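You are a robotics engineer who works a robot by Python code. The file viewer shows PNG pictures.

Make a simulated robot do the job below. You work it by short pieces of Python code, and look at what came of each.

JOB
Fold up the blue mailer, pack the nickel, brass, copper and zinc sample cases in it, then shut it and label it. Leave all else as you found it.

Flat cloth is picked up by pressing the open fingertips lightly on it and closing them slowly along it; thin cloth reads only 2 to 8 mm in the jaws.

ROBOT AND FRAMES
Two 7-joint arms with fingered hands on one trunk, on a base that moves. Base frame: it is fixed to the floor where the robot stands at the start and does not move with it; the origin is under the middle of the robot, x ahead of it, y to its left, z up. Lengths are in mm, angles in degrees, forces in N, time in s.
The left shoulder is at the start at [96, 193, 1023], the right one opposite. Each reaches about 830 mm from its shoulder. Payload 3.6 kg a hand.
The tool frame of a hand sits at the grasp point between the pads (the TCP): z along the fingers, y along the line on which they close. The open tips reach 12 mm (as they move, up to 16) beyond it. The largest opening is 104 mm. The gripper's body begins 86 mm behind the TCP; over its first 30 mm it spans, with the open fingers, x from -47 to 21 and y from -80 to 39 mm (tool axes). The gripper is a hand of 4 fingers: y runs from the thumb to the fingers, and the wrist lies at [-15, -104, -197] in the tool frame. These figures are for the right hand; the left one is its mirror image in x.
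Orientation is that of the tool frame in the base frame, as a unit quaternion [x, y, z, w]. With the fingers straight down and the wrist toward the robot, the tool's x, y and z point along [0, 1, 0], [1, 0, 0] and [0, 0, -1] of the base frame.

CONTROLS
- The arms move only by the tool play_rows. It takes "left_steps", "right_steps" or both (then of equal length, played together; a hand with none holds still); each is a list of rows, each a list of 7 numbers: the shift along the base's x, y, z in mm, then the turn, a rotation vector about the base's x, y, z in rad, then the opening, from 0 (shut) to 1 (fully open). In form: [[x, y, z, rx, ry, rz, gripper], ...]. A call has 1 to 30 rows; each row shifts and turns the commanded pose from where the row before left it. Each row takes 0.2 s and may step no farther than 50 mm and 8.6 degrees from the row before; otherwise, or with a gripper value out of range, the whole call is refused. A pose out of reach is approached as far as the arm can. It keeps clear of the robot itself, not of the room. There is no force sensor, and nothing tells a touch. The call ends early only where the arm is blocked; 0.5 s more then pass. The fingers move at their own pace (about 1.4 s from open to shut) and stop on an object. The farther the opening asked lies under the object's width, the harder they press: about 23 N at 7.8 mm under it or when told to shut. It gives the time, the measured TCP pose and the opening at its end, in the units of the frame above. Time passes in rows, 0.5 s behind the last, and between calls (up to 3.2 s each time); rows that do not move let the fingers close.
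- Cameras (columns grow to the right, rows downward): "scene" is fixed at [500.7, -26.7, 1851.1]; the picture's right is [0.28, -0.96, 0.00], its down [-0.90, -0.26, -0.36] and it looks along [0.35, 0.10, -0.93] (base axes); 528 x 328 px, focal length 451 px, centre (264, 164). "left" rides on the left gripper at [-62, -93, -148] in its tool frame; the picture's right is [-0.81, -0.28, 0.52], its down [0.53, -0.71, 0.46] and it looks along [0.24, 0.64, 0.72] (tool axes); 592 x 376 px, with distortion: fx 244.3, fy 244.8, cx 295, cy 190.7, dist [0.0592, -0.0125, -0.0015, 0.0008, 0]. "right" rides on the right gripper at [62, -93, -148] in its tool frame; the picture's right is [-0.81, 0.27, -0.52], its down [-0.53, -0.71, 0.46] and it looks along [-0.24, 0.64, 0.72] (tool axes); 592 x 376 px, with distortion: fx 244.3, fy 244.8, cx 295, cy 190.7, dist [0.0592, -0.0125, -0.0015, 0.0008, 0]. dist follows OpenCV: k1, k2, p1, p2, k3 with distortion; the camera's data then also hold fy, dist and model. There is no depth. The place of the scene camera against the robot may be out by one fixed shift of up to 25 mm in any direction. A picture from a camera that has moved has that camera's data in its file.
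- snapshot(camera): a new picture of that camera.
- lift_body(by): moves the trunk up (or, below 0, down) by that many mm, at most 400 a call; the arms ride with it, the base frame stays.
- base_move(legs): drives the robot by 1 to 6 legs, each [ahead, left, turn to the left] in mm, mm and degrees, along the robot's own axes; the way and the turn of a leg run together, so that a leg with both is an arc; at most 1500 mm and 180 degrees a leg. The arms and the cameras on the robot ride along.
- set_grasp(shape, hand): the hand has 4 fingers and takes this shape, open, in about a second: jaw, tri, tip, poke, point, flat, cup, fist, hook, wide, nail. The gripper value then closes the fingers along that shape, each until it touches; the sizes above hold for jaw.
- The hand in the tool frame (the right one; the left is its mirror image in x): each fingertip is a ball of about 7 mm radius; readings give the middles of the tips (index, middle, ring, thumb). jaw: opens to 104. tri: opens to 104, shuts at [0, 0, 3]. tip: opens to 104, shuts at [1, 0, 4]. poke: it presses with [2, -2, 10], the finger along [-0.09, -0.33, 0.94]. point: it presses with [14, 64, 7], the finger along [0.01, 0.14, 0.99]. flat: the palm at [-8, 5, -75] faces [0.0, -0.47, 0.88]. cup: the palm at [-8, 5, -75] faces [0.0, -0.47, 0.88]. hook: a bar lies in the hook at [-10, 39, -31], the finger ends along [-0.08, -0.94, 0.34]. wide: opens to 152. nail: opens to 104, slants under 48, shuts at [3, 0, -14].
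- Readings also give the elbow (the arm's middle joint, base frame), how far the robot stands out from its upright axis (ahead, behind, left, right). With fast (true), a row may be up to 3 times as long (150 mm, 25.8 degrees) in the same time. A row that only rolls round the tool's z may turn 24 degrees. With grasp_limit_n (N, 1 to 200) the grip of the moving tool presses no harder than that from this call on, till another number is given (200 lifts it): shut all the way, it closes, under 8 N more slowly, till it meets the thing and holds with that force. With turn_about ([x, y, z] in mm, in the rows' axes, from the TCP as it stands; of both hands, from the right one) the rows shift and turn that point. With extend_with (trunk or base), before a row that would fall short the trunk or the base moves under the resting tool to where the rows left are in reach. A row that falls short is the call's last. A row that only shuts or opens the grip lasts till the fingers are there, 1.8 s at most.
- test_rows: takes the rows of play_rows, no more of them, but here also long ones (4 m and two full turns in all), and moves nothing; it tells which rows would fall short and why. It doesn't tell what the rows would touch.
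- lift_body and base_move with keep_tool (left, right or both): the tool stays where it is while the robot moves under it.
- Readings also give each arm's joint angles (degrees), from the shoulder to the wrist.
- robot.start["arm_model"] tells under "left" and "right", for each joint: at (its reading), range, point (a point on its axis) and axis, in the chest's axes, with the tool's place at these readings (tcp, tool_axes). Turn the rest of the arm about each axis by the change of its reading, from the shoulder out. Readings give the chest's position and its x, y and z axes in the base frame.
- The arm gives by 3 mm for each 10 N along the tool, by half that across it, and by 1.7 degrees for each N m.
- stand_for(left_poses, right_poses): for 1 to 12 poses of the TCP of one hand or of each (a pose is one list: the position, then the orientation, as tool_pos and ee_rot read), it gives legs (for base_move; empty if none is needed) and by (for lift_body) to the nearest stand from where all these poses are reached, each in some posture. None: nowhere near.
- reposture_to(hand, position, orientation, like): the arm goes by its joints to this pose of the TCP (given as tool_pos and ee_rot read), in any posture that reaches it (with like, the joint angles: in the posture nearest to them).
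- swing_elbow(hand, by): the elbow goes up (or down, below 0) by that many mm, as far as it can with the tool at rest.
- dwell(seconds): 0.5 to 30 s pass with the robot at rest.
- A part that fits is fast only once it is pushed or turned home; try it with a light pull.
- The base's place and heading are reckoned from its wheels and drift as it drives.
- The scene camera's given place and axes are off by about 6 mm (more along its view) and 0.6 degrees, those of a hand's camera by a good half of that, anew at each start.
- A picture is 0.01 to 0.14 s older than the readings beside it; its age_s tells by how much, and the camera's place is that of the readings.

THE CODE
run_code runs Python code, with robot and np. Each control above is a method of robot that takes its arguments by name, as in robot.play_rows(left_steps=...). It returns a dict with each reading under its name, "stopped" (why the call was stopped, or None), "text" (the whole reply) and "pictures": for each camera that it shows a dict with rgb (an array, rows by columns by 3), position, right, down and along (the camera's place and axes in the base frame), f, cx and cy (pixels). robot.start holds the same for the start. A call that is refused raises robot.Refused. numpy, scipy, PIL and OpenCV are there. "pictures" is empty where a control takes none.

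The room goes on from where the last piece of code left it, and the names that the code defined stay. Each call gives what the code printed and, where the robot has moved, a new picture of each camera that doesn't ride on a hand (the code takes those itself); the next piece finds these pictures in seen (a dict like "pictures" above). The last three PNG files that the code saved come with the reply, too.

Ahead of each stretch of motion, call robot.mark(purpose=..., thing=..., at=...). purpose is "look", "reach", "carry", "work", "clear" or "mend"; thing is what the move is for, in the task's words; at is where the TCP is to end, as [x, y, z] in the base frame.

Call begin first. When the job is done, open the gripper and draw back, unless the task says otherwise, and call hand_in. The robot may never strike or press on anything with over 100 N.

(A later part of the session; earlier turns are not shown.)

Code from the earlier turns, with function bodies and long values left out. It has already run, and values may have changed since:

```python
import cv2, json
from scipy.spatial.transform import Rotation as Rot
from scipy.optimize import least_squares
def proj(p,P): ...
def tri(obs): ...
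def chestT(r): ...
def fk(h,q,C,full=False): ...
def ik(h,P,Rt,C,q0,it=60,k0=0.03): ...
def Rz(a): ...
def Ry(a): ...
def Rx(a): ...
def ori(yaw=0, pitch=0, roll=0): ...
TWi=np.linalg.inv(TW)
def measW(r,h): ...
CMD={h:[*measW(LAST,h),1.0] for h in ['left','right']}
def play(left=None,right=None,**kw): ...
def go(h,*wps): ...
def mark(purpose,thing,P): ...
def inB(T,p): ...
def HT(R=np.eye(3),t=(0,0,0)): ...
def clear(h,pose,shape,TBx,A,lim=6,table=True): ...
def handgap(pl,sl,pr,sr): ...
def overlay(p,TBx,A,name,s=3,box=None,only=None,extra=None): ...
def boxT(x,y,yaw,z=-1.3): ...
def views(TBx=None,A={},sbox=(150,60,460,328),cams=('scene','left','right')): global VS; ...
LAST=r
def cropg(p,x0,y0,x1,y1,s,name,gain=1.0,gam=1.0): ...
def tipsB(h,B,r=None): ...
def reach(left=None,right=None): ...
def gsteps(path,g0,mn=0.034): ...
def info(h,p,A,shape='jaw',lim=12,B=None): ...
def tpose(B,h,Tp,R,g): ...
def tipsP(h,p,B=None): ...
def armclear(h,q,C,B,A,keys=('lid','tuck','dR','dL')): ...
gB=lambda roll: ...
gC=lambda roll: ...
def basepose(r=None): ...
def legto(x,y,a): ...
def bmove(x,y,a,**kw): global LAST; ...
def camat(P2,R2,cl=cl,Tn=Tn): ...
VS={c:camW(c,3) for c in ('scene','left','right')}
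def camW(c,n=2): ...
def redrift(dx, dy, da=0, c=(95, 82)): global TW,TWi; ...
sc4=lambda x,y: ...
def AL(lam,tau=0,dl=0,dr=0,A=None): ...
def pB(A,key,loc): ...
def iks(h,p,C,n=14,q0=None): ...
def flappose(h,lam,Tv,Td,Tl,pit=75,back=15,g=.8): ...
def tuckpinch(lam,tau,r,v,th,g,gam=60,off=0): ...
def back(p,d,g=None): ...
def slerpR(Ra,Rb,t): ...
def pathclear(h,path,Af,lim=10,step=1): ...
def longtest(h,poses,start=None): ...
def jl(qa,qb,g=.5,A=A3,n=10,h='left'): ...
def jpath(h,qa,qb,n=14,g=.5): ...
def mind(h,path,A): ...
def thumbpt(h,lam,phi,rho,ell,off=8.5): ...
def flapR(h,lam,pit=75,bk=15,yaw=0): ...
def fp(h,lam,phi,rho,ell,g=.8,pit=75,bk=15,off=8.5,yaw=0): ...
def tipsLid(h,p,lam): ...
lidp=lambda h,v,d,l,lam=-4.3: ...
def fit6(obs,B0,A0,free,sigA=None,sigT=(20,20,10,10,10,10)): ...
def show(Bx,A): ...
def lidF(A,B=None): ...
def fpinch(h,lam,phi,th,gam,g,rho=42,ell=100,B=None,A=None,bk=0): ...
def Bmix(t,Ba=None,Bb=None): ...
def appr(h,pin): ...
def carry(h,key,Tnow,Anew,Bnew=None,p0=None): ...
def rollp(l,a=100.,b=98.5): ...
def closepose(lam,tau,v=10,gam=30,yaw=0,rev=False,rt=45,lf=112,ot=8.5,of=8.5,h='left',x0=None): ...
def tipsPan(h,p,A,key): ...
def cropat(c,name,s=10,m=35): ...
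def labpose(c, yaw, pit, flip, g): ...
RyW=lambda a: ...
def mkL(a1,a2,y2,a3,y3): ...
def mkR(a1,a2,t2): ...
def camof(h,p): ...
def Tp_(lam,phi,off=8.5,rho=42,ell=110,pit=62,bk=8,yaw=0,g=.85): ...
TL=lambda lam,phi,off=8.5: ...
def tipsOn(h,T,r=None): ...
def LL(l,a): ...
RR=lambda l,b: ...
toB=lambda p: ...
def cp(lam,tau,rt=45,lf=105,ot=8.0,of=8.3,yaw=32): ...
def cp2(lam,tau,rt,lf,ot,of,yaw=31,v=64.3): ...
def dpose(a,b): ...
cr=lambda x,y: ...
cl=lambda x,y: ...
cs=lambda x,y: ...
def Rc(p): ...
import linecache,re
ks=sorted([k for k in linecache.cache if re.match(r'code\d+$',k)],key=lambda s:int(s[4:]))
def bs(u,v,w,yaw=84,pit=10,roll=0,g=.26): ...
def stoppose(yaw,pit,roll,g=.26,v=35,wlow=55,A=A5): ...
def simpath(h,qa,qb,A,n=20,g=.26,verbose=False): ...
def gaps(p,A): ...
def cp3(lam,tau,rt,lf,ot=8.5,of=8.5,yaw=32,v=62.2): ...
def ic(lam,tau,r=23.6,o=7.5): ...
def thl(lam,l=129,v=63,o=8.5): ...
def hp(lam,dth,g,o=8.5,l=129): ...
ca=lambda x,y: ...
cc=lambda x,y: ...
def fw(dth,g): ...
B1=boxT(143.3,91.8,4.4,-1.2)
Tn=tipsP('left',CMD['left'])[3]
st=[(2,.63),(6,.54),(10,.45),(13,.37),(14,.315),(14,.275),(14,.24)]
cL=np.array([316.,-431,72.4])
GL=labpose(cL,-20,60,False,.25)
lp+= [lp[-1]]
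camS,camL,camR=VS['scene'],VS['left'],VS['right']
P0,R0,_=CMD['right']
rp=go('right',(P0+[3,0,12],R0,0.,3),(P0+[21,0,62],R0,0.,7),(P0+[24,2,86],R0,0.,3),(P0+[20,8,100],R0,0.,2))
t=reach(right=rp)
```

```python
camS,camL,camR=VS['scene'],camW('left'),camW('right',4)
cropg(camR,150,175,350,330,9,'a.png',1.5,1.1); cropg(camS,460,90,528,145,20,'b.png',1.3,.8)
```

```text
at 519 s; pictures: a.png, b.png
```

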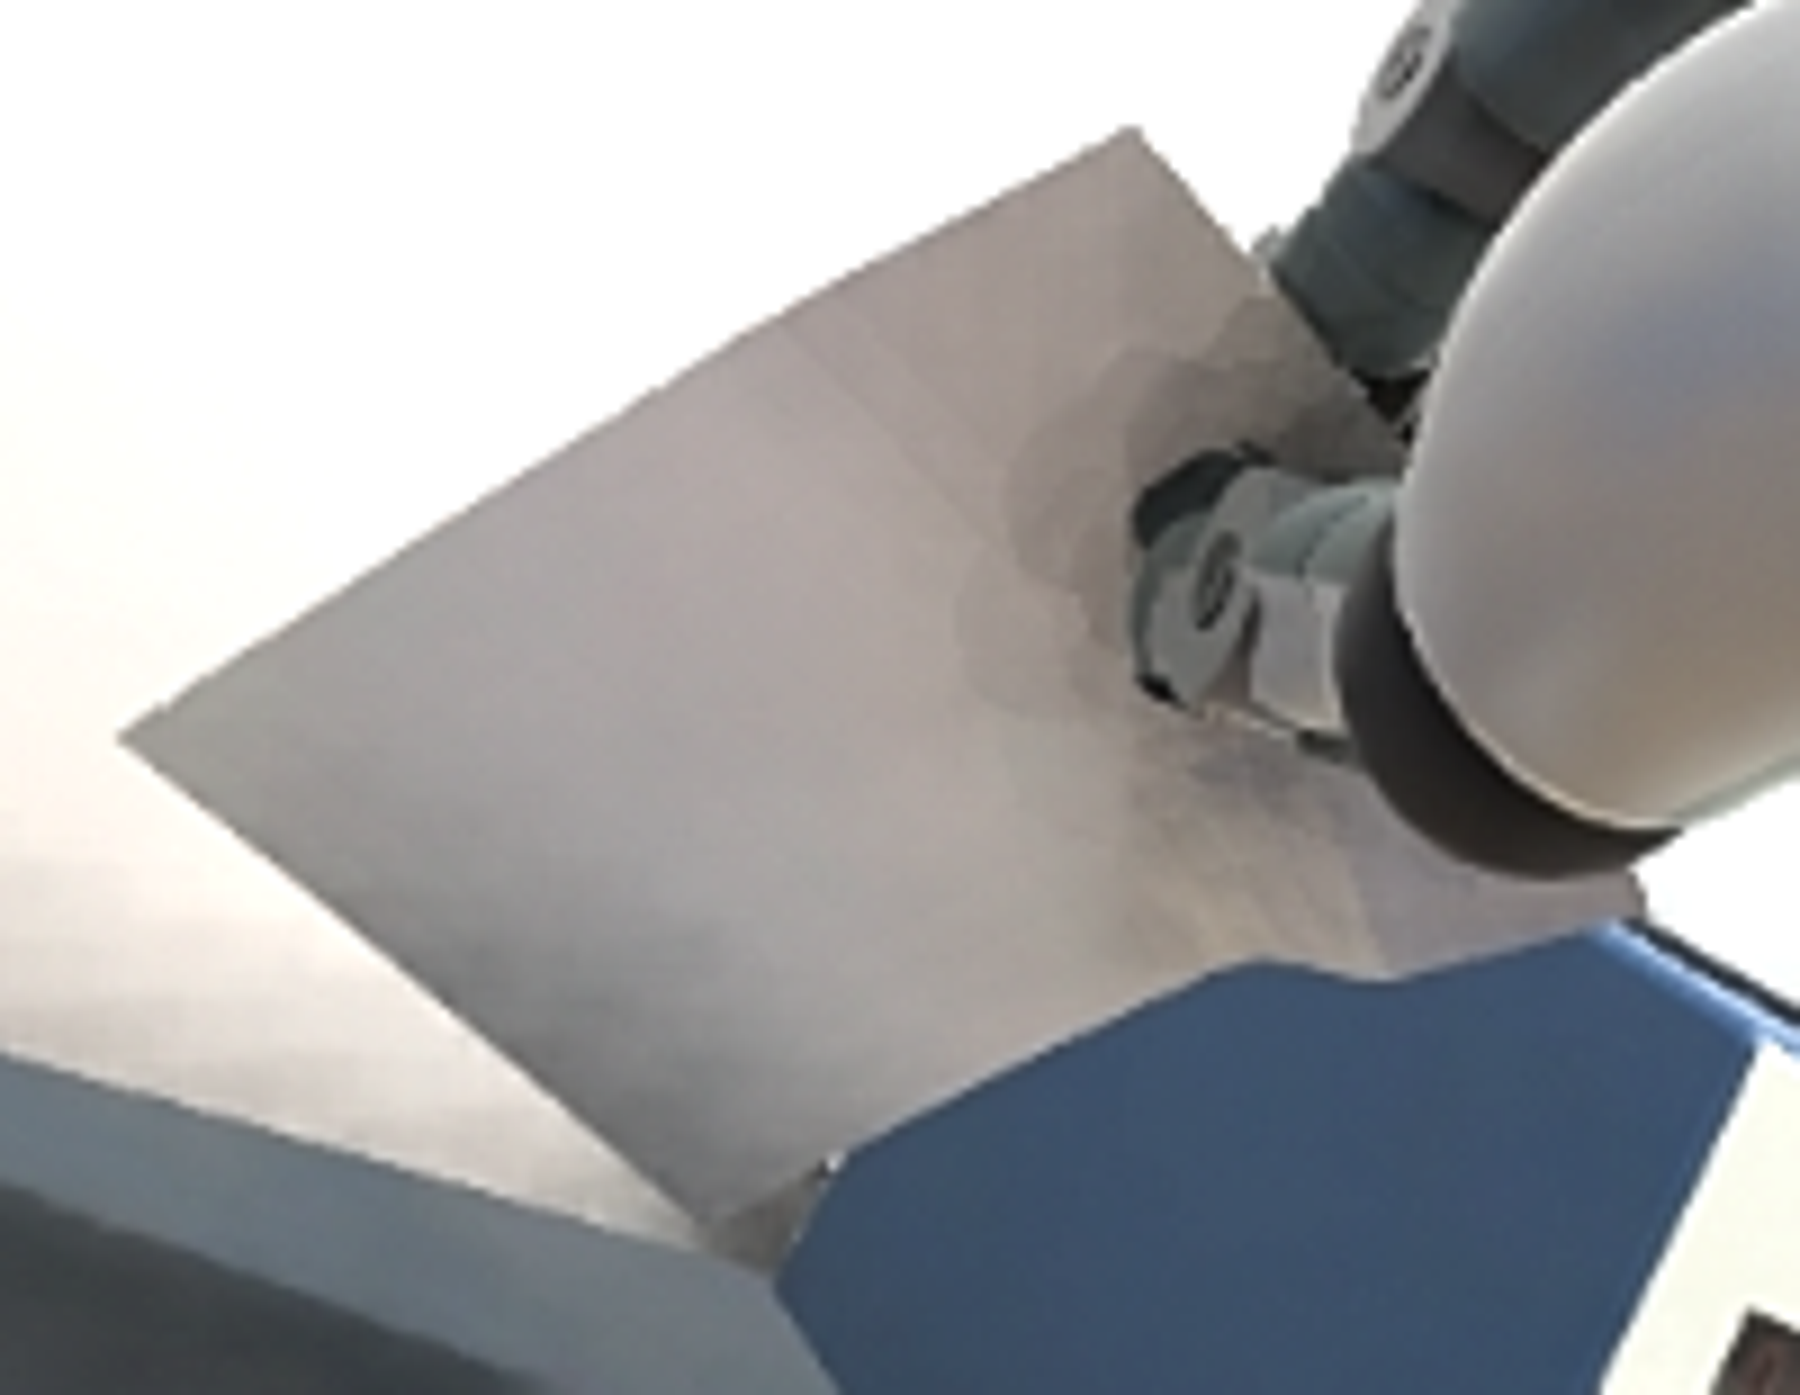

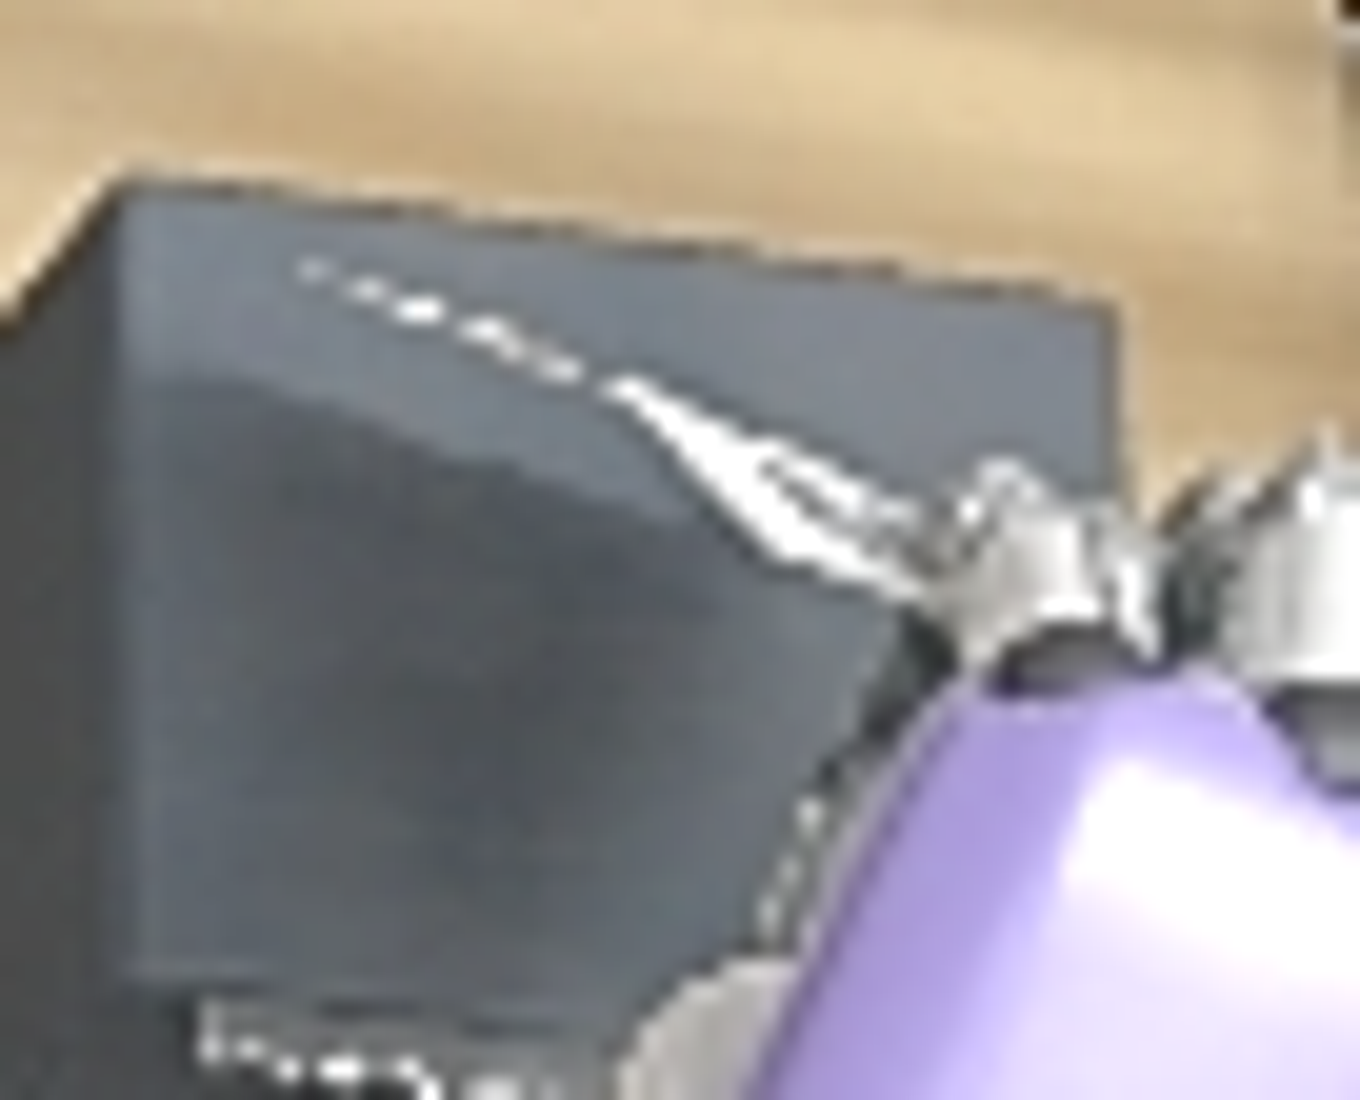

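```python
ca=lambda x,y:(150+x/9,175+y/9); cb=lambda x,y:(460+x/20,90+y/20)
for nm,a,b in [('far-left',ca(118,738),cb(295,260)),('kink-left',ca(775,320),cb(620,385)),('near-left',ca(1132,125),cb(772,552))]: print(nm,tri([(camR,a),(camS,b)]))
LW=77.
def fitplate(obs,x0,extra=None):
    # plate frame: origin mid far edge, x toward the far edge, y left; x[6] = length to the kink
    def pts(x):
        T=HT(Rot.from_rotvec(x[3:6]).as_matrix(),x[:3]); L=x[6]
        return T,{'FL':inB(T,[0,LW/2,0]),'FR':inB(T,[0,-LW/2,0]),'KL':inB(T,[-L,LW/2,0]),'KR':inB(T,[-L,-LW/2,0])}
    def res(x):
        T,p=pts(x); return np.concatenate([(proj(c,p[k])[0]-uv)*w for c,k,uv,w in obs])
    s=least_squares(res,x0); T,p=pts(s.x); print('res',s.fun.round(1),'L',s.x[6].round(1)); return T,p
obs=[(camR,'FL',ca(118,738),1),(camR,'FR',ca(712,1225),1),(camR,'KL',ca(775,320),.4),(camR,'KR',ca(1250,962),.4),(camS,'FL',cb(295,260),.5),(camS,'KL',cb(620,385),.3)]
Tl,pl=fitplate(obs,np.r_[390,-420,100,0,1.,0,82]); print({k:v.round(1) for k,v in pl.items()}); print(Tl.round(2))
Pm,Rm=measW(LAST,'right'); print('in tool',{k:((v-Pm)@Rm).round(1) for k,v in pl.items()}); print((Rm.T@Tl[:3,:3]).round(2))
print('slope',np.degrees(np.arcsin(-Tl[2,0])),'roll',np.degrees(np.arcsin(Tl[2,1])),'far edge heading',np.degrees(np.arctan2(-Tl[0,1],Tl[1,1])))
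print(tipsB('right',np.eye(4)).round(1)); print((( tipsB('right',np.eye(4))-Tl[:3,3])@Tl[:3,:3]).round(1))
```

```text
far-left (array([ 413.82, -377.5 ,  107.31]), [2.376454793015327, 2.3764547930152746])
kink-left (array([ 364.51, -385.97,  169.02]), [3.534075076067743, 3.5340750760676904])
near-left (array([ 331.94, -387.86,  194.15]), [2.362196976605958, 2.3621969766058517])
res [ 0.7 -0.3 -1.   0.3 -1.5  1.   1.4 -1.5  0.9  1.4  0.5  0.7] L 71.6
{'FL': array([ 405.1, -377.5,  110.5]), 'FR': array([ 394.3, -450.8,   89.6]), 'KL': array([ 361.6, -387. ,  166.6]), 'KR': array([ 350.8, -460.3,  145.6])}
[[   0.61    0.14    0.78  399.69]
 [   0.13    0.95   -0.28 -414.12]
 [  -0.78    0.27    0.56  100.08]
 [   0.      0.      0.      1.  ]]
in tool {'FL': array([ 66.9, -28.7,  77.4]), 'FR': array([ -5.7, -39.4, 100.8]), 'KL': array([43. ,  1. , 16.8]), 'KR': array([-29.6,  -9.7,  40.2])}
[[ 0.33  0.94  0.01]
 [-0.42  0.14  0.9 ]
 [ 0.85 -0.3   0.44]]
slope 51.527782488641186 roll 15.779979523200447 far edge heading -8.423032440523448
[[ 339.6 -418.5  175.9]
 [ 333.8 -435.4  174.2]
 [ 321.1 -446.3  173.8]
 [ 332.3 -421.9  168.8]]
[[ -96.4    8.    -3.3]
 [-100.9   -9.4   -4.2]
 [-109.7  -21.6  -11.4]
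 [ -95.8    1.8  -12.1]]
at 519 s; pictures: none, as the robot has not moved
```

```python
S8=camW('scene',8); cropg(S8,105,0,280,110,10,'a.png',1.15,.9)
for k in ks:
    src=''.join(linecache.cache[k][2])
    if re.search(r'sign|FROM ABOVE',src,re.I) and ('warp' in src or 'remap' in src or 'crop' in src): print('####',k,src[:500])
pics=[(n,v) for n,v in globals().items() if isinstance(v,dict) and 'rgb' in v and 'position' in v]
print([(n,np.round(v['position']).tolist()) for n,v in pics])
```

```text
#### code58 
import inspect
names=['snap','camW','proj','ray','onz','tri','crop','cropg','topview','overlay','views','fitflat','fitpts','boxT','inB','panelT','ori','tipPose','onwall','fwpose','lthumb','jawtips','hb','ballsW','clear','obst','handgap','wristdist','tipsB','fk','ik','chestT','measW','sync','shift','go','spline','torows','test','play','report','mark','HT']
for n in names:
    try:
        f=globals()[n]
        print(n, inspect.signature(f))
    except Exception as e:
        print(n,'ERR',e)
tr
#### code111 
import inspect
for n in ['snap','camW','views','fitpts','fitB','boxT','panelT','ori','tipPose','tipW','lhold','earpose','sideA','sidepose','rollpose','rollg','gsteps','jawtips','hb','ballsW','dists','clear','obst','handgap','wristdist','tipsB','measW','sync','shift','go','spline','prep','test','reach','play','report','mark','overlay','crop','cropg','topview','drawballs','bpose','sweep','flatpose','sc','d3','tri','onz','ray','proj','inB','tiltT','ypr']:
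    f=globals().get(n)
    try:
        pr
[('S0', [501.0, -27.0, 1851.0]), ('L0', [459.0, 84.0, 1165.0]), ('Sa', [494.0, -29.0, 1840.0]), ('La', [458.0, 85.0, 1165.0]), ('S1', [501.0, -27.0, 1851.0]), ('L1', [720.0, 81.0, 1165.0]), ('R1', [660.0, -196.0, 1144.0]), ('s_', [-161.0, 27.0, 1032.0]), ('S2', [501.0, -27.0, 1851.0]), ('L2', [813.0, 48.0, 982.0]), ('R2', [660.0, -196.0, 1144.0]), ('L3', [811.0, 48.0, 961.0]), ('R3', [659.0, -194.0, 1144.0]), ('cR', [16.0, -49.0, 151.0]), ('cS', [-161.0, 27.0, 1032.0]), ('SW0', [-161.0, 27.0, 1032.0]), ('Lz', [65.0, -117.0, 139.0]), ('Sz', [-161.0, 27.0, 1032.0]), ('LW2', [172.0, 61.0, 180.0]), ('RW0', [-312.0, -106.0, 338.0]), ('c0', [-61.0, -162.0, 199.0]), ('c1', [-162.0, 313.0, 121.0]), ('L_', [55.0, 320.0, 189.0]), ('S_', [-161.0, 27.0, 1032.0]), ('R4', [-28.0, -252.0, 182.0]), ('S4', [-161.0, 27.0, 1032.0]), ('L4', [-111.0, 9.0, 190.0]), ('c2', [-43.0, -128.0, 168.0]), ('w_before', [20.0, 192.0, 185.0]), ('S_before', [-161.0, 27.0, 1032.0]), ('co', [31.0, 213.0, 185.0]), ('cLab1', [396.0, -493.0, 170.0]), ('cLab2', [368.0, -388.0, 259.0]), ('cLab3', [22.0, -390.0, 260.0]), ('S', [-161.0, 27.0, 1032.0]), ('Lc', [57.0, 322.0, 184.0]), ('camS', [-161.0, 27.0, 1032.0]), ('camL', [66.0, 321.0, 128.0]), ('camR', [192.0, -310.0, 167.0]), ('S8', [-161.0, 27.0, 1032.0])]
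at 519 s; pictures: a.png
```

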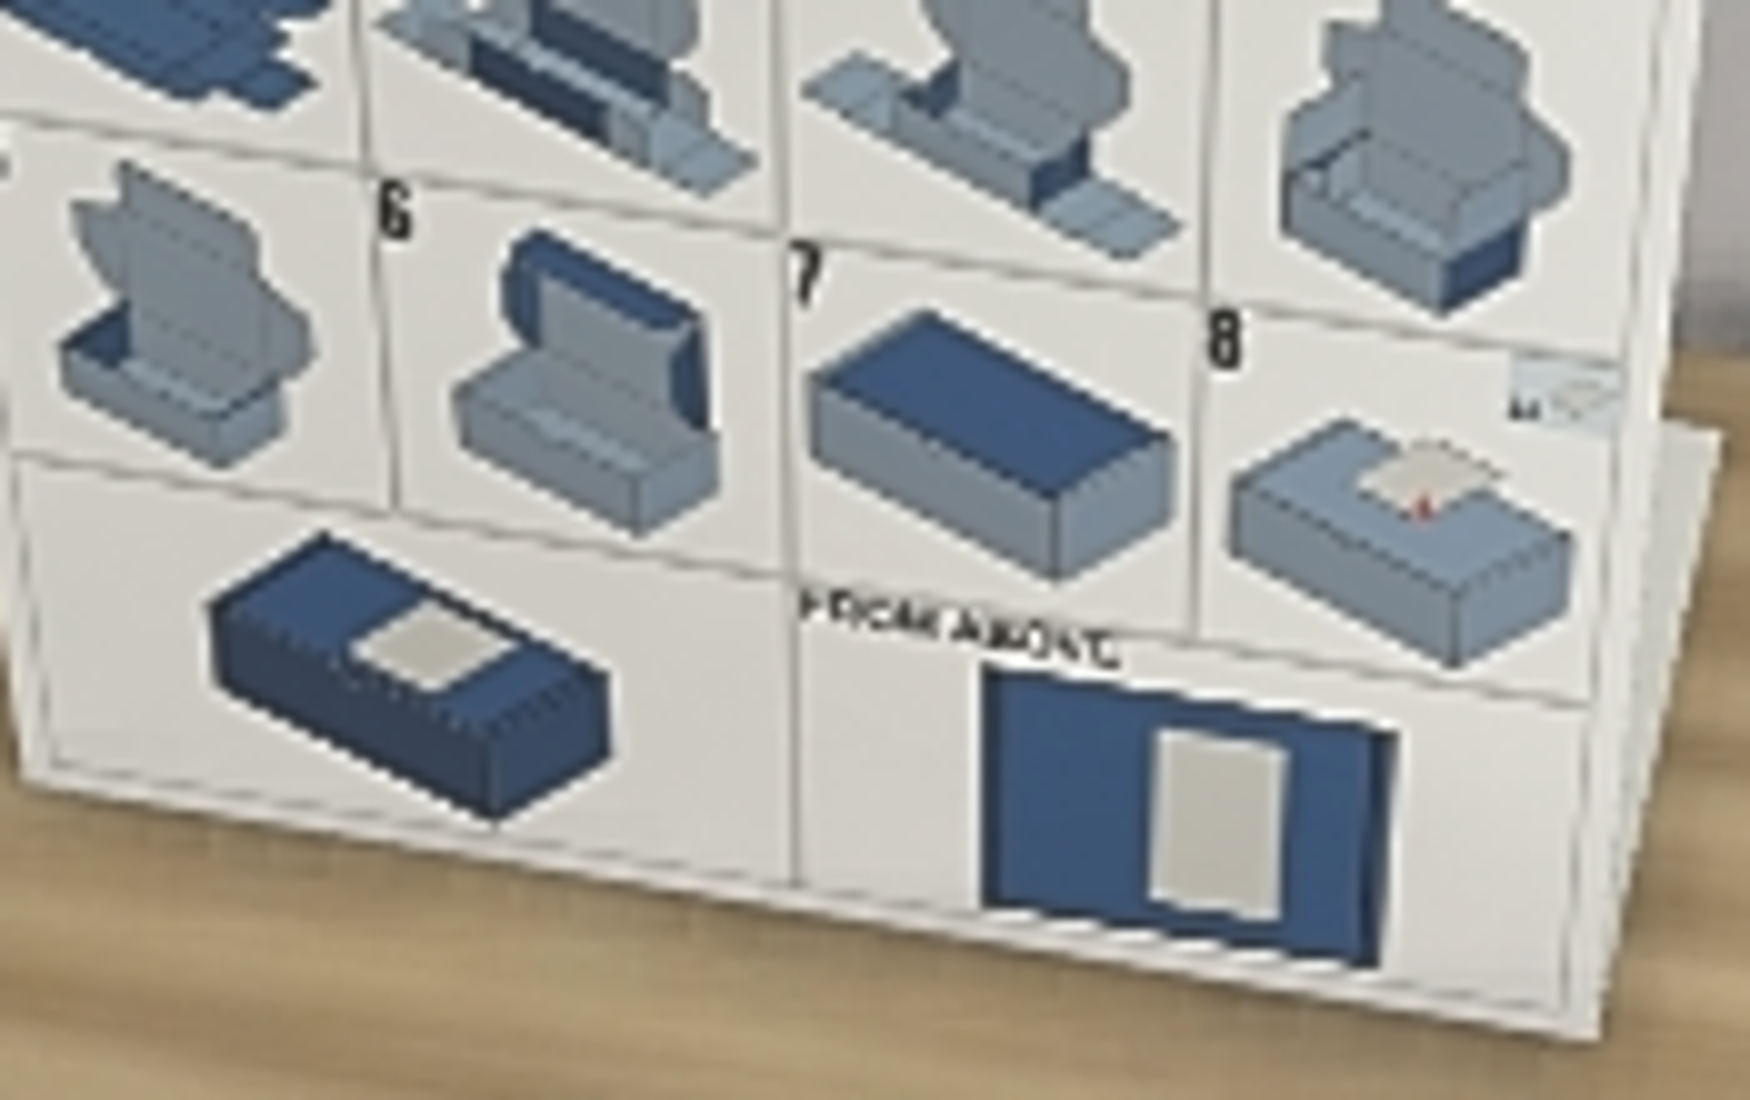

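```python
Hs=cv2.getPerspectiveTransform(np.float32([[978,662],[1398,733],[1378,970],[983,906]]),np.float32([[79,120.5],[79,-120.5],[-79,-120.5],[-79,120.5]]))
q=cv2.perspectiveTransform(np.float32([[[1156,728],[1291,749],[1280,923],[1147,900]]]),Hs)[0]; print(q.round(1),q.mean(0))
for nm in ('L1','R1','L2','L3','LW2','c0','c2','L4','cLab3'):
    p=globals()[nm]; Pw=np.array([[430,200,60.]]); 
    if nm in('L1','R1','L2','L3'): continue
    print(nm,proj(p,Pw).round(0))
# label frame in the tool
Ttool=HT(Rm,Pm); Tlt=np.linalg.inv(Ttool)@Tl; print(Tlt.round(2))
C=TWi@chestT(LAST)
def labhand(far,slope,roll=0,yaw=0,g=0.):
    T=B1@HT(Rz(yaw)@Ry(slope)@Rx(roll),far)@np.linalg.inv(Tlt); return (T[:3,3],T[:3,:3],g)
print(np.round(Ry(30),2))
for slope in (50,40,30,20,12):
    p=labhand([57,-23,79],slope); print(slope,'tool z',p[1][:,2].round(2),'y',p[1][:,1].round(2),info('right',p,AL(91,88,89,89),lim=25),tipsP('right',p).round(0)[[0,2,3]].tolist())
```

```text
[[ 56.8  18.6]
 [ 57.8 -59.7]
 [-57.5 -59.1]
 [-56.6  21.6]] [  0.13 -19.66]
LW2 [[nan nan]]
c0 [[487. -33.]]
c2 [[557. 171.]]
L4 [[-24. 249.]]
cLab3 [[336.  29.]]
[[  0.33   0.94   0.01  30.6 ]
 [ -0.42   0.14   0.9  -34.07]
 [  0.85  -0.3    0.44  89.06]
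 [  0.     0.     0.     1.  ]]
[[ 0.87  0.    0.5 ]
 [ 0.    1.    0.  ]
 [-0.5   0.    0.87]]
50 tool z [ 0.9  -0.24 -0.37] y [0.41 0.17 0.9 ] P[131.  71. 149.] g0.00 wr[-91.  85. 131.] wd376 {} {} [[-6.0, -15.0, 153.0], [-16.0, -44.0, 164.0], [-14.0, -22.0, 142.0]]
40 tool z [ 0.95 -0.23 -0.21] y [0.25 0.16 0.96] P[120.  70. 135.] g0.00 wr[-96.  85.  80.] wd409 {'F': (24.5, 'th1', 'in'), 'lid': (23.7, 'th1', 'out')} {} [[-18.0, -15.0, 141.0], [-30.0, -44.0, 150.0], [-24.0, -22.0, 128.0]]
30 tool z [ 0.97 -0.23 -0.04] y [0.08 0.15 0.99] P[111.  69. 120.] g0.00 wr[-92.  85.  29.] wd450 {'F': (2.2, 'th1', 'in'), 'lid': (1.4, 'th1', 'out'), 'tuck': (3.2, 'th1', 'in'), 'table': (23.3, 'cam')} {} [[-27.0, -15.0, 127.0], [-41.0, -44.0, 134.0], [-32.0, -22.0, 113.0]]
20 tool z [ 0.97 -0.23  0.12] y [-0.09  0.13  0.99] P[105.  69. 104.] g0.00 wr[-79.  86. -21.] wd496 {'F': (-12.0, 'th1', 'out'), 'lid': (-11.3, 'th2', 'out'), 'tuck': (-10.4, 'th1', 'in'), 'table': (2.2, 'cam')} {} [[-35.0, -15.0, 112.0], [-49.0, -44.0, 116.0], [-36.0, -22.0, 97.0]]
12 tool z [ 0.94 -0.23  0.25] y [-0.23  0.12  0.97] P[103.  69.  90.] g0.00 wr[-62.  87. -59.] wd535 {'F': (-13.2, 'th1', 'out'), 'lid': (-7.5, 'th3', 'out'), 'tuck': (-11.5, 'th1', 'out'), 'table': (-10.4, 'wrist')} {} [[-38.0, -15.0, 99.0], [-53.0, -44.0, 101.0], [-38.0, -22.0, 84.0]]
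at 519 s; pictures: none, as the robot has not moved
```

```python
B1=boxT(145.3,91.8,4.2,-1.2); ub,vb,up=B1[:3,0],B1[:3,1],B1[:3,2]; AC={**AL(90.5,88,89,89),'F':87}
qL=np.array(LAST['left_joint angles']); P0,R0,g0=CMD['left']
Rlay=labhand([57,-20,79],56)[1]; print('Rlay z',Rlay[:,2].round(2),'x',Rlay[:,0].round(2))
def lay(u,w,v=-20,g=0.,R=None): # thumb centre
    return tpose(B1,'right',[u,v,w],B1[:3,:3].T@(Rlay if R is None else R),g)
for w in (90,87):
    p=lay(-50,w); print(info('right',p,AC,lim=20))
pr=lay(-50,88)
for yaw,pit in [(-50,30),(-60,30),(-60,40),(-70,30),(-70,40),(-80,30)]:
  for u in (25,38):
    p=tpose(B1,'left',[u,-18,87],ori(yaw,pit),.3); q,e,m=ik('left',p[0],p[1],C,qL,it=100)
    mid=(P0+[10,25,45],slerpR(R0,p[1],.15),.4); mid2=(p[0]+[-10,50,50],slerpR(R0,p[1],.8),.3)
    print(yaw,pit,u,q.round(0),np.round(e),handgap(p,'jaw',pr,'jaw'),longtest('left',[mid,mid2,p]).split('\n')[0][:150])
```

```text
Rlay z [ 0.86 -0.24 -0.46] x [ 0.12  0.95 -0.27]
P[98. 70. 97.] g0.00 wr[-124.   85.  103.] wd379 {'F': (-3.1, 'th2', 'in'), 'lid': (-4.5, 'th2', 'out'), 'tuck': (-2.0, 'th2', 'out')} {}
P[98. 70. 94.] g0.00 wr[-124.   85.  100.] wd382 {'F': (-6.1, 'th2', 'in'), 'lid': (-7.5, 'th2', 'out'), 'tuck': (-4.9, 'th2', 'out')} {}
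-50 30 25 [-61. 145.  55. 109. -22. -29. 116.] [0. 0.] (18.5, 'cam', 'palm') every row is in reach
-50 30 38 [-62. 145.  56. 106. -22. -26. 117.] [0. 0.] (19.7, 'cam', 'index1') every row is in reach
-60 30 25 [-65. 142.  61. 104. -32. -13. 118.] [0. 0.] (29.2, 'th1', 'index2') every row is in reach
-60 30 38 [-66. 142.  64. 101. -32. -10. 117.] [7. 1.] (38.9, 'cam', 'index1') every row is in reach
-60 40 25 [-64. 142.  53. 103. -69. -26. 153.] [0. 0.] (27.8, 'thball', 'index2') every row is in reach
-60 40 38 [-65. 143.  54. 100. -72. -25. 158.] [0. 0.] (38.1, 'thball', 'index2') every row is in reach
-70 30 25 [-62. 144.  57.  98.  68.   9.  17.] [0. 0.] (36.1, 'th1', 'index2') every row is in reach
-70 30 38 [-61. 146.  55.  94.  63.  12.  24.] [0. 0.] (48.1, 'th1', 'index2') every row is in reach
-70 40 25 [-60. 146.  47.  96.  81.  29.   5.] [0. 0.] (36.3, 'thball', 'index2') every row is in reach
-70 40 38 [-61. 147.  47.  93.  77.  29.  10.] [0. 0.] (46.8, 'thball', 'index2') every row is in reach
-80 30 25 [-59. 147.  52.  90.  34.  22.  50.] [6. 1.] (42.8, 'th2', 'index3') every row is in reach
-80 30 38 [-61. 147.  54.  86.  28.  23.  56.] [13.  1.] (55.0, 'th1', 'index2') every row is in reach
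at 519 s; pictures: scene
```

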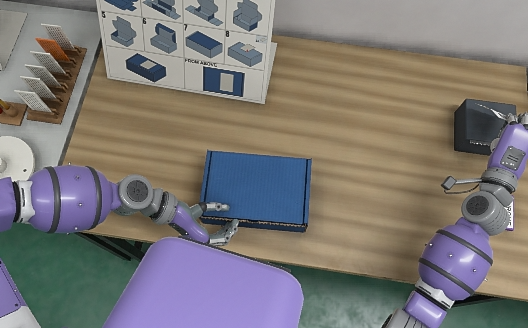

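```python
for sl in (58,62,66,70):
    Rl=labhand([57,-20,79],sl)[1]
    print(sl,'pitch',round(float(np.degrees(np.arccos(-Rl[2,2])))),[ (w,min([v[0] for v in clear('right',lay(-50,w,R=Rl),'jaw',B1,AC,lim=20).values()])) for w in (88,91,94)])
HOV=labhand([54,-20,93],50); P0,R0,_=CMD['right']
rp=go('right',(np.array([305,-355,196.]),slerpR(R0,HOV[1],.15),0.,5),(np.array([190,-90,200.]),slerpR(R0,HOV[1],.75),0.,9),(HOV[0]+[4,-18,10],HOV[1],0.,6),(*HOV,4))
LW8=tpose(B1,'left',[32,62,122],ori(-70,30),.3); P0,R0,g0=CMD['left']
lp=gsteps(go('left',(P0+[-4,4,16],R0,.36,3),(P0+[6,28,62],slerpR(R0,LW8[1],.18),.36,5),(np.array([135,185,150.]),slerpR(R0,LW8[1],.72),.3,8),(*LW8,6)),g0)
lp+=[lp[-1]]*(len(rp)-len(lp))
pathclear('left',lp,AC,14); pathclear('right',rp,AC,20)
print(len(rp),min(handgap(a,'jaw',b,'jaw')[0] for a,b in zip(lp,rp)),reach(left=lp,right=rp))
print(min((HT(p[1],p[0])@Tlt@np.array([0,s*38.5,0,1]))[2] for p in rp for s in (1,-1)))
print(longtest('left',lp+[tpose(B1,'left',[32,-18,85],ori(-70,30),.3)]).split('\n')[0]); print(longtest('right',rp+[lay(-50,91,R=labhand([57,-20,79],64)[1])]).split('\n')[0])
print([tipsP('left',p)[[0,3]].round(0).tolist() for p in lp[:5]])
```

```text
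58 pitch 61 [(88, -5.7), (91, -2.7), (94, 0.3)]
62 pitch 57 [(88, -4.2), (91, -1.2), (94, 1.8)]
66 pitch 53 [(88, -2.7), (91, 0.3), (94, 3.3)]
70 pitch 50 [(88, -1.1), (91, 1.9), (94, 4.9)]
   0 [ 67. 146.  76.] {'F': (0.4, 'index3', 'out'), 'lid': (-2.4, 'th3', 'out'), 'tuck': (4.0, 'index3', 'out')} {}
   1 [ 65. 148.  82.] {'F': (3.6, 'index3', 'out'), 'lid': (4.4, 'th3', 'out'), 'tuck': (7.7, 'index3', 'out')} {}
   2 [ 64. 149.  88.] {'F': (5.8, 'index3', 'out'), 'lid': (11.9, 'th3', 'out'), 'tuck': (10.4, 'index3', 'out')} {}
   3 [ 65. 153.  97.] {'F': (6.2, 'index3', 'out'), 'lid': (11.9, 'index3', 'out'), 'tuck': (10.9, 'index3', 'out')} {}
   4 [ 67. 158. 108.] {'F': (13.2, 'index3', 'out')} {}
24 42.6 right hand would fall short: row 13, 14, 15, 16, 17, 18, 19, 20, 21, 22, 23 (row 13: the arm would meet the robot's body; short by 28.0 mm and 1.0 degrees; another posture of the arm reaches the last pose; with extend_with the rob
91.79999999999993
every row is in reach
right hand would fall short: row 13, 14, 15, 16, 17, 18, 19, 20, 21, 22, 23, 24, 25 (row 13: the arm would meet the robot's body; short by 28.0 mm and 1.0 degrees; another posture of the arm reaches the last pose; with extend_with the robot looks for a place from which the rows are in reach)
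[[[-90.0, 53.0, 62.0], [-55.0, 65.0, 84.0]], [[-93.0, 54.0, 68.0], [-54.0, 67.0, 90.0]], [[-96.0, 55.0, 74.0], [-54.0, 70.0, 98.0]], [[-95.0, 58.0, 83.0], [-53.0, 74.0, 106.0]], [[-93.0, 63.0, 94.0], [-51.0, 80.0, 116.0]]]
at 519 s; pictures: scene
```

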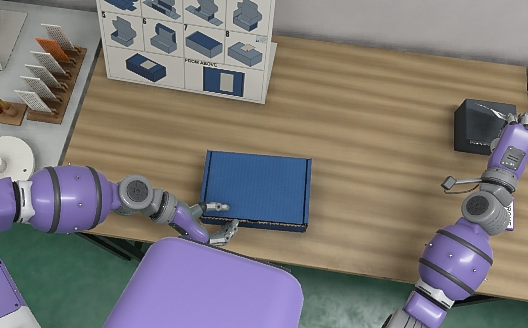

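```python
P0,R0,_=CMD['right']; FIN=lay(-50,93,R=labhand([57,-20,79],66)[1])
print(LAST['right_elbow'],inB(TWi,LAST['right_elbow']).round(0),C.round(2))
print(longtest('right',[HOV,FIN]))
for nm,wps in {'far':[(np.array([320,-300,196.]),slerpR(R0,HOV[1],.2),0.),(np.array([280,-60,190.]),slerpR(R0,HOV[1],.7),0.),(np.array([200,60,175.]),HOV[1],0.),HOV,FIN],
 'steep':[(np.array([280,-300,196.]),slerpR(R0,FIN[1],.6),0.),(np.array([190,-60,190.]),FIN[1],0.),(HOV[0],FIN[1],0.),FIN],
 'yawed':[(np.array([280,-300,196.]),ori(5,55),0.),(np.array([190,-60,190.]),ori(25,50),0.),(HOV[0]+[10,0,10],ori(10,52),0.),(HOV[0],FIN[1],0.),FIN]}.items():
    print(nm,longtest('right',wps).split('\n')[0][:330])
for p in (HOV,FIN):
    for q,m,el in iks('right',p,C,n=20)[:6]: print('      ',q.round(0),round(m),el.round(0))
    print()
```

```text
[548.6, -286.4, 941.9] [-137. -229.  139.] [[   0.89    0.01    0.45 -310.02]
 [  -0.01    1.     -0.     85.45]
 [  -0.45    0.      0.89  391.72]
 [   0.      0.      0.      1.  ]]
right hand would fall short: row 1, 2 (row 1: the arm would meet the robot's body; short by 230.0 mm and 8.0 degrees; another posture of the arm reaches the last pose; with extend_with the robot looks for a place from which the rows are in reach)
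right fingertips at the last pose, as now bent (base frame): [[747.0, 49.0, 901.0], [748.0, 32.0, 906.0], [741.0, 18.0, 911.0], [740.0, 43.0, 897.0]]
far right hand would fall short: row 2, 3, 4, 5 (row 2: the arm would meet the robot's body; short by 63.0 mm and 3.0 degrees; another posture of the arm reaches the last pose; with extend_with the robot looks for a place from which the rows are in reach)
steep right hand would fall short: row 2, 3, 4 (row 2: the arm would meet the robot's body; short by 105.0 mm and 4.0 degrees; another posture of the arm reaches the last pose; with extend_with the robot looks for a place from which the rows are in reach)
yawed right hand would fall short: row 3, 4, 5 (row 3: the arm would meet the robot's body; short by 60.0 mm and 6.0 degrees; another posture of the arm reaches the last pose; with extend_with the robot looks for a place from which the rows are in reach)
       [  46.   19.  -69.  116.  104.   77. -117.] 28 [-182. -183.  100.]
       [ 46.  19. -69. 116. -76. -77.  64.] 28 [-181. -183.  100.]
       [ 32.  11. -54. 116. -84. -60.  60.] 28 [-249. -144.   75.]
       [  19.   -1.  -40.  116.   85.   40. -120.] 22 [-315.  -81.   71.]

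       [  31.   14.  -58.  120.  111.   69. -129.] 24 [-256. -160.   76.]
       [ 26.  11. -53. 120. -71. -63.  49.] 24 [-281. -143.   72.]
       [  3. -15. -30. 120. -82. -27.  37.] 8 [-388.  -12.   99.]
at 519 s; pictures: scene
```

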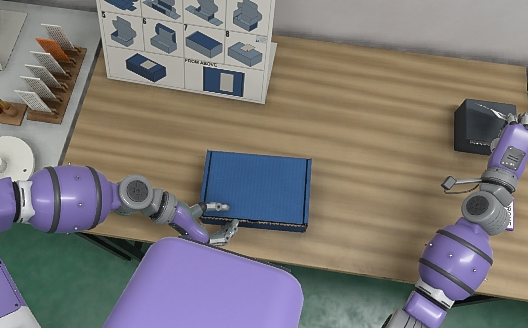

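```python
qR=np.array(LAST['right_joint angles'])
def labpts(p): 
    T=HT(p[1],p[0])@Tlt; return np.array([inB(T,[a,b,0]) for a in (4,-75) for b in (39,-39)])
for nm,wps in {'a':[(np.array([290,-400,185.]),ori(-35,72),0.),(np.array([220,-200,190.]),ori(-25,70),0.),(np.array([160,-20,180.]),HOV[1],0.),HOV,FIN],
 'b':[(np.array([250,-420,185.]),ori(-20,75),0.),(np.array([160,-200,185.]),ori(-15,70),0.),HOV,FIN],
 'c':[(np.array([200,-400,175.]),R0,0.),(np.array([130,-150,175.]),HOV[1],0.),HOV,FIN]}.items():
    print(nm,longtest('right',wps).split('\n')[0][:200])
for dP in ([20,-120,20],[10,-50,12],[0,0,6]):
    E=(HOV[0]+dP,HOV[1],0.)
    for q0 in ([50,28,-62,108,-78,-65,70],[38,22,-50,110,-85,-52,65]):
        q,e,m=ik('right',E[0],E[1],C,q0,it=30,k0=0); path=jpath('right',qR,q,20,0.)
        lab=np.array([labpts(p) for p in path]); el=fk('right',q,C,True)[2][3]
        print(dP,q.round(0),np.round(e),'elbow',el.round(0),simpath('right',qR,q,AC),'label low',lab[:,:,2].min().round(0))
        print('    ',np.array([p[0] for p in path[::4]]).round(0).tolist(),lab[::4,:,2].min(1).round(0))
```

```text
a every row is in reach
b every row is in reach
c right hand would fall short: row 3, 4 (row 3: the arm would meet the robot's body; short by 222.0 mm and 0.0 degrees; another posture of the arm reaches the last pose; with extend_with the robot looks
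[20, -120, 20] [ 42.  39. -56. 127. -67. -69.  70.] [0. 0.] elbow [-209. -285.  139.] box67 gap85 dev155 zmin175 low114 len551 [] label low 87.0
     [[333.0, -422.0, 175.0], [340.0, -336.0, 270.0], [317.0, -235.0, 315.0], [274.0, -149.0, 309.0], [220.0, -87.0, 262.0], [150.0, -46.0, 183.0]] [ 87. 210. 269. 268. 211. 109.]
[20, -120, 20] [ 30.  30. -41. 127. -70. -55.  64.] [0. 0.] elbow [-257. -246.  104.] box53 gap85 dev107 zmin175 low113 len486 [] label low 87.0
     [[333.0, -422.0, 175.0], [333.0, -344.0, 237.0], [310.0, -252.0, 267.0], [270.0, -169.0, 264.0], [217.0, -101.0, 234.0], [150.0, -46.0, 183.0]] [ 87. 171. 211. 212. 176. 109.]
[10, -50, 12] [ 43.  26. -61. 122. -73. -71.  64.] [0. 0.] elbow [-199. -222.  107.] box51 gap29 dev144 zmin175 low106 len589 [] label low 87.0
     [[333.0, -422.0, 175.0], [348.0, -316.0, 253.0], [326.0, -201.0, 290.0], [280.0, -103.0, 285.0], [219.0, -30.0, 244.0], [140.0, 24.0, 175.0]] [ 87. 191. 242. 242. 192. 101.]
[10, -50, 12] [ 31.  18. -48. 122. -78. -57.  60.] [0. 0.] elbow [-251. -185.   82.] box35 gap29 dev100 zmin175 low100 len539 [] label low 87.0
     [[333.0, -422.0, 175.0], [341.0, -321.0, 221.0], [320.0, -212.0, 242.0], [276.0, -116.0, 239.0], [215.0, -39.0, 215.0], [140.0, 24.0, 175.0]] [ 87. 153. 183. 184. 155. 101.]
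[0, 0, 6] [ 43.  17. -65. 117. -77. -73.  61.] [0. 0.] elbow [-195. -176.   93.] box37 gap-4 dev137 zmin169 low99 len623 [] label low 87.0
     [[333.0, -422.0, 175.0], [353.0, -302.0, 239.0], [333.0, -176.0, 269.0], [284.0, -70.0, 265.0], [216.0, 12.0, 229.0], [130.0, 74.0, 169.0]] [ 87. 175. 218. 219. 175.  95.]
[0, 0, 6] [ 32.  11. -53. 117. -83. -59.  59.] [0. 0.] elbow [-249. -143.   75.] box16 gap-5 dev99 zmin169 low87 len583 [] label low 87.0
     [[333.0, -422.0, 175.0], [346.0, -306.0, 207.0], [326.0, -185.0, 221.0], [278.0, -79.0, 217.0], [211.0, 6.0, 199.0], [130.0, 74.0, 169.0]] [ 87. 138. 160. 160. 138.  95.]
at 519 s; pictures: scene
```

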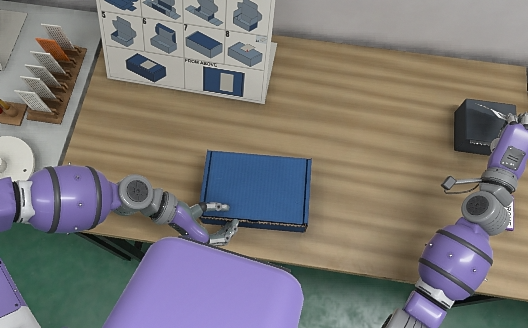

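```python
P0,R0,_=CMD['right']
rp=go('right',(np.array([255,-400,183.]),ori(-21,75),0.,6),(np.array([165,-190,185.]),ori(-16,71),0.,8),(HOV[0]+[3,-22,7],HOV[1],0.,7),(*HOV,4))
lp=lp[:22]+[lp[-1]]*(len(rp)-22)
t=reach(left=lp,right=rp); print(t,min(handgap(a,'jaw',b,'jaw')[0] for a,b in zip(lp,rp)),min(labpts(p)[:,2].min() for p in rp))
t2=longtest('right',rp+[FIN]).split('\n')[0]; print(t2)
if t.startswith('every') and t2.startswith('every'):
    mark('carry','label',HOV[0])
    r=play(left=lp,right=rp); VS={c:camW(c) for c in ('scene','left','right')}
    ex=lambda: [labpts(measW(LAST,'right'))[[0,1,3,2]]]
    overlay(VS['scene'],B1,AC,'a.png',s=9,box=(170,110,340,270),only=('lid','F'),extra=ex()); overlay(VS['left'],B1,AC,'b.png',s=3,only=('lid','F','oL'),extra=ex()); overlay(VS['right'],B1,AC,'c.png',s=3,only=('lid','F'),extra=ex())
```

```text
right hand would fall short: row 14, 15, 16, 17, 18, 19, 20, 21, 22, 23, 24 (row 14: the arm would meet the robot's body; short by 22.0 mm and 1.0 degrees; another posture of the arm reaches the last pose; with extend_with the rob 42.6 88.735822227524
every row is in reach
at 519 s; pictures: scene
```

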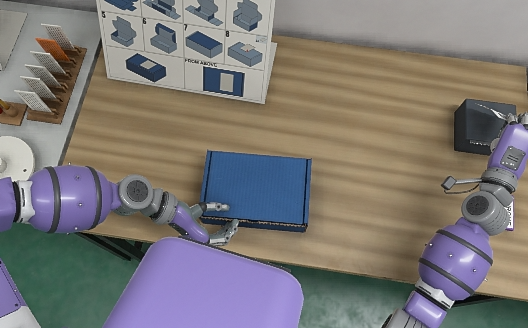

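```python
lp0=lp[:22]
def variant(w1,w2,n=(6,8,7,4)): return go('right',(np.array(w1[0],float),ori(*w1[1]),0.,n[0]),(np.array(w2[0],float),ori(*w2[1]),0.,n[1]),(HOV[0]+[3,-22,7],HOV[1],0.,n[2]),(*HOV,n[3]))
cands={'b':(([255,-400,183],(-21,75)),([165,-190,185],(-16,71))),
'b2':(([250,-420,183],(-22,80)),([170,-200,180],(-17,76))),
'a':(([290,-400,185],(-35,72)),([215,-190,188],(-27,72))),
'a2':(([275,-400,183],(-32,78)),([200,-190,182],(-25,76))),
'd':(([260,-405,175],(-28,80)),([185,-190,170],(-22,80))),}
for nm,c in cands.items():
    rp=variant(*c); lp=lp0+[lp0[-1]]*(len(rp)-22)
    print(nm,'R only:',reach(right=rp)[:90],'| both:',reach(left=lp,right=rp)[:120],round(min(labpts(p)[:,2].min() for p in rp)))
```

```text
b R only: every row is in reach | both: right hand would fall short: row 14, 15, 16, 17, 18, 19, 20, 21, 22, 23, 24 (row 14: the arm would meet the robot's body 89
b2 R only: every row is in reach | both: every row is in reach 89
a R only: every row is in reach | both: every row is in reach 89
a2 R only: every row is in reach | both: every row is in reach 89
d R only: every row is in reach | both: every row is in reach 89
at 519 s; pictures: scene
```

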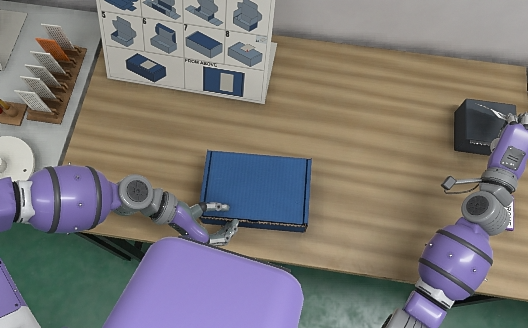

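```python
rp=variant(*cands['a2']); lp=lp0+[lp0[-1]]*(len(rp)-22)
pathclear('right',rp,AC,20); g_=min(handgap(a,'jaw',b,'jaw')[0] for a,b in zip(lp,rp)); print(g_)
if g_>25:
    mark('carry','label',HOV[0])
    r=play(left=lp,right=rp); VS={c:camW(c) for c in ('scene','left','right')}
    ex=lambda: [labpts(measW(LAST,'right'))[[0,1,3,2]]]
    overlay(VS['scene'],B1,AC,'a.png',s=9,box=(170,110,340,270),only=('lid','F'),extra=ex()); overlay(VS['left'],B1,AC,'b.png',s=3,only=('lid','F','oL'),extra=ex()); overlay(VS['right'],B1,AC,'c.png',s=3,only=('lid','F'),extra=ex())
```

```text
42.6
t 524.5 stopped: None chest [334.0, 2.0, 1194.5]
left W [179.59 141.2  133.42] err [-0.22  1.46 -0.84] [0.29 0.24 0.11] w 35.1 q [-52.4, 133.1, 50.0, 100.7, 34.4, 16.0, 50.6] 
   tips [[-5.2, 22.1, 4.3], [10.5, 24.5, 3.6], [27.1, 23.8, -0.1], [-0.3, -24.5, 2.9]]
right W [130.21  73.72 163.02] err [0.32 0.17 0.37] [ 0.11  0.03 -0.18] w 0.1 q [29.0, 8.7, -50.9, 116.0, -86.0, -56.3, 59.8] 
   tips [[6.0, 3.2, 3.7], [-11.8, 4.0, 3.0], [-26.5, -1.7, -2.2], [-0.2, -4.8, 1.8]]
at 525 s; pictures: scene, a.png, b.png, c.png
```

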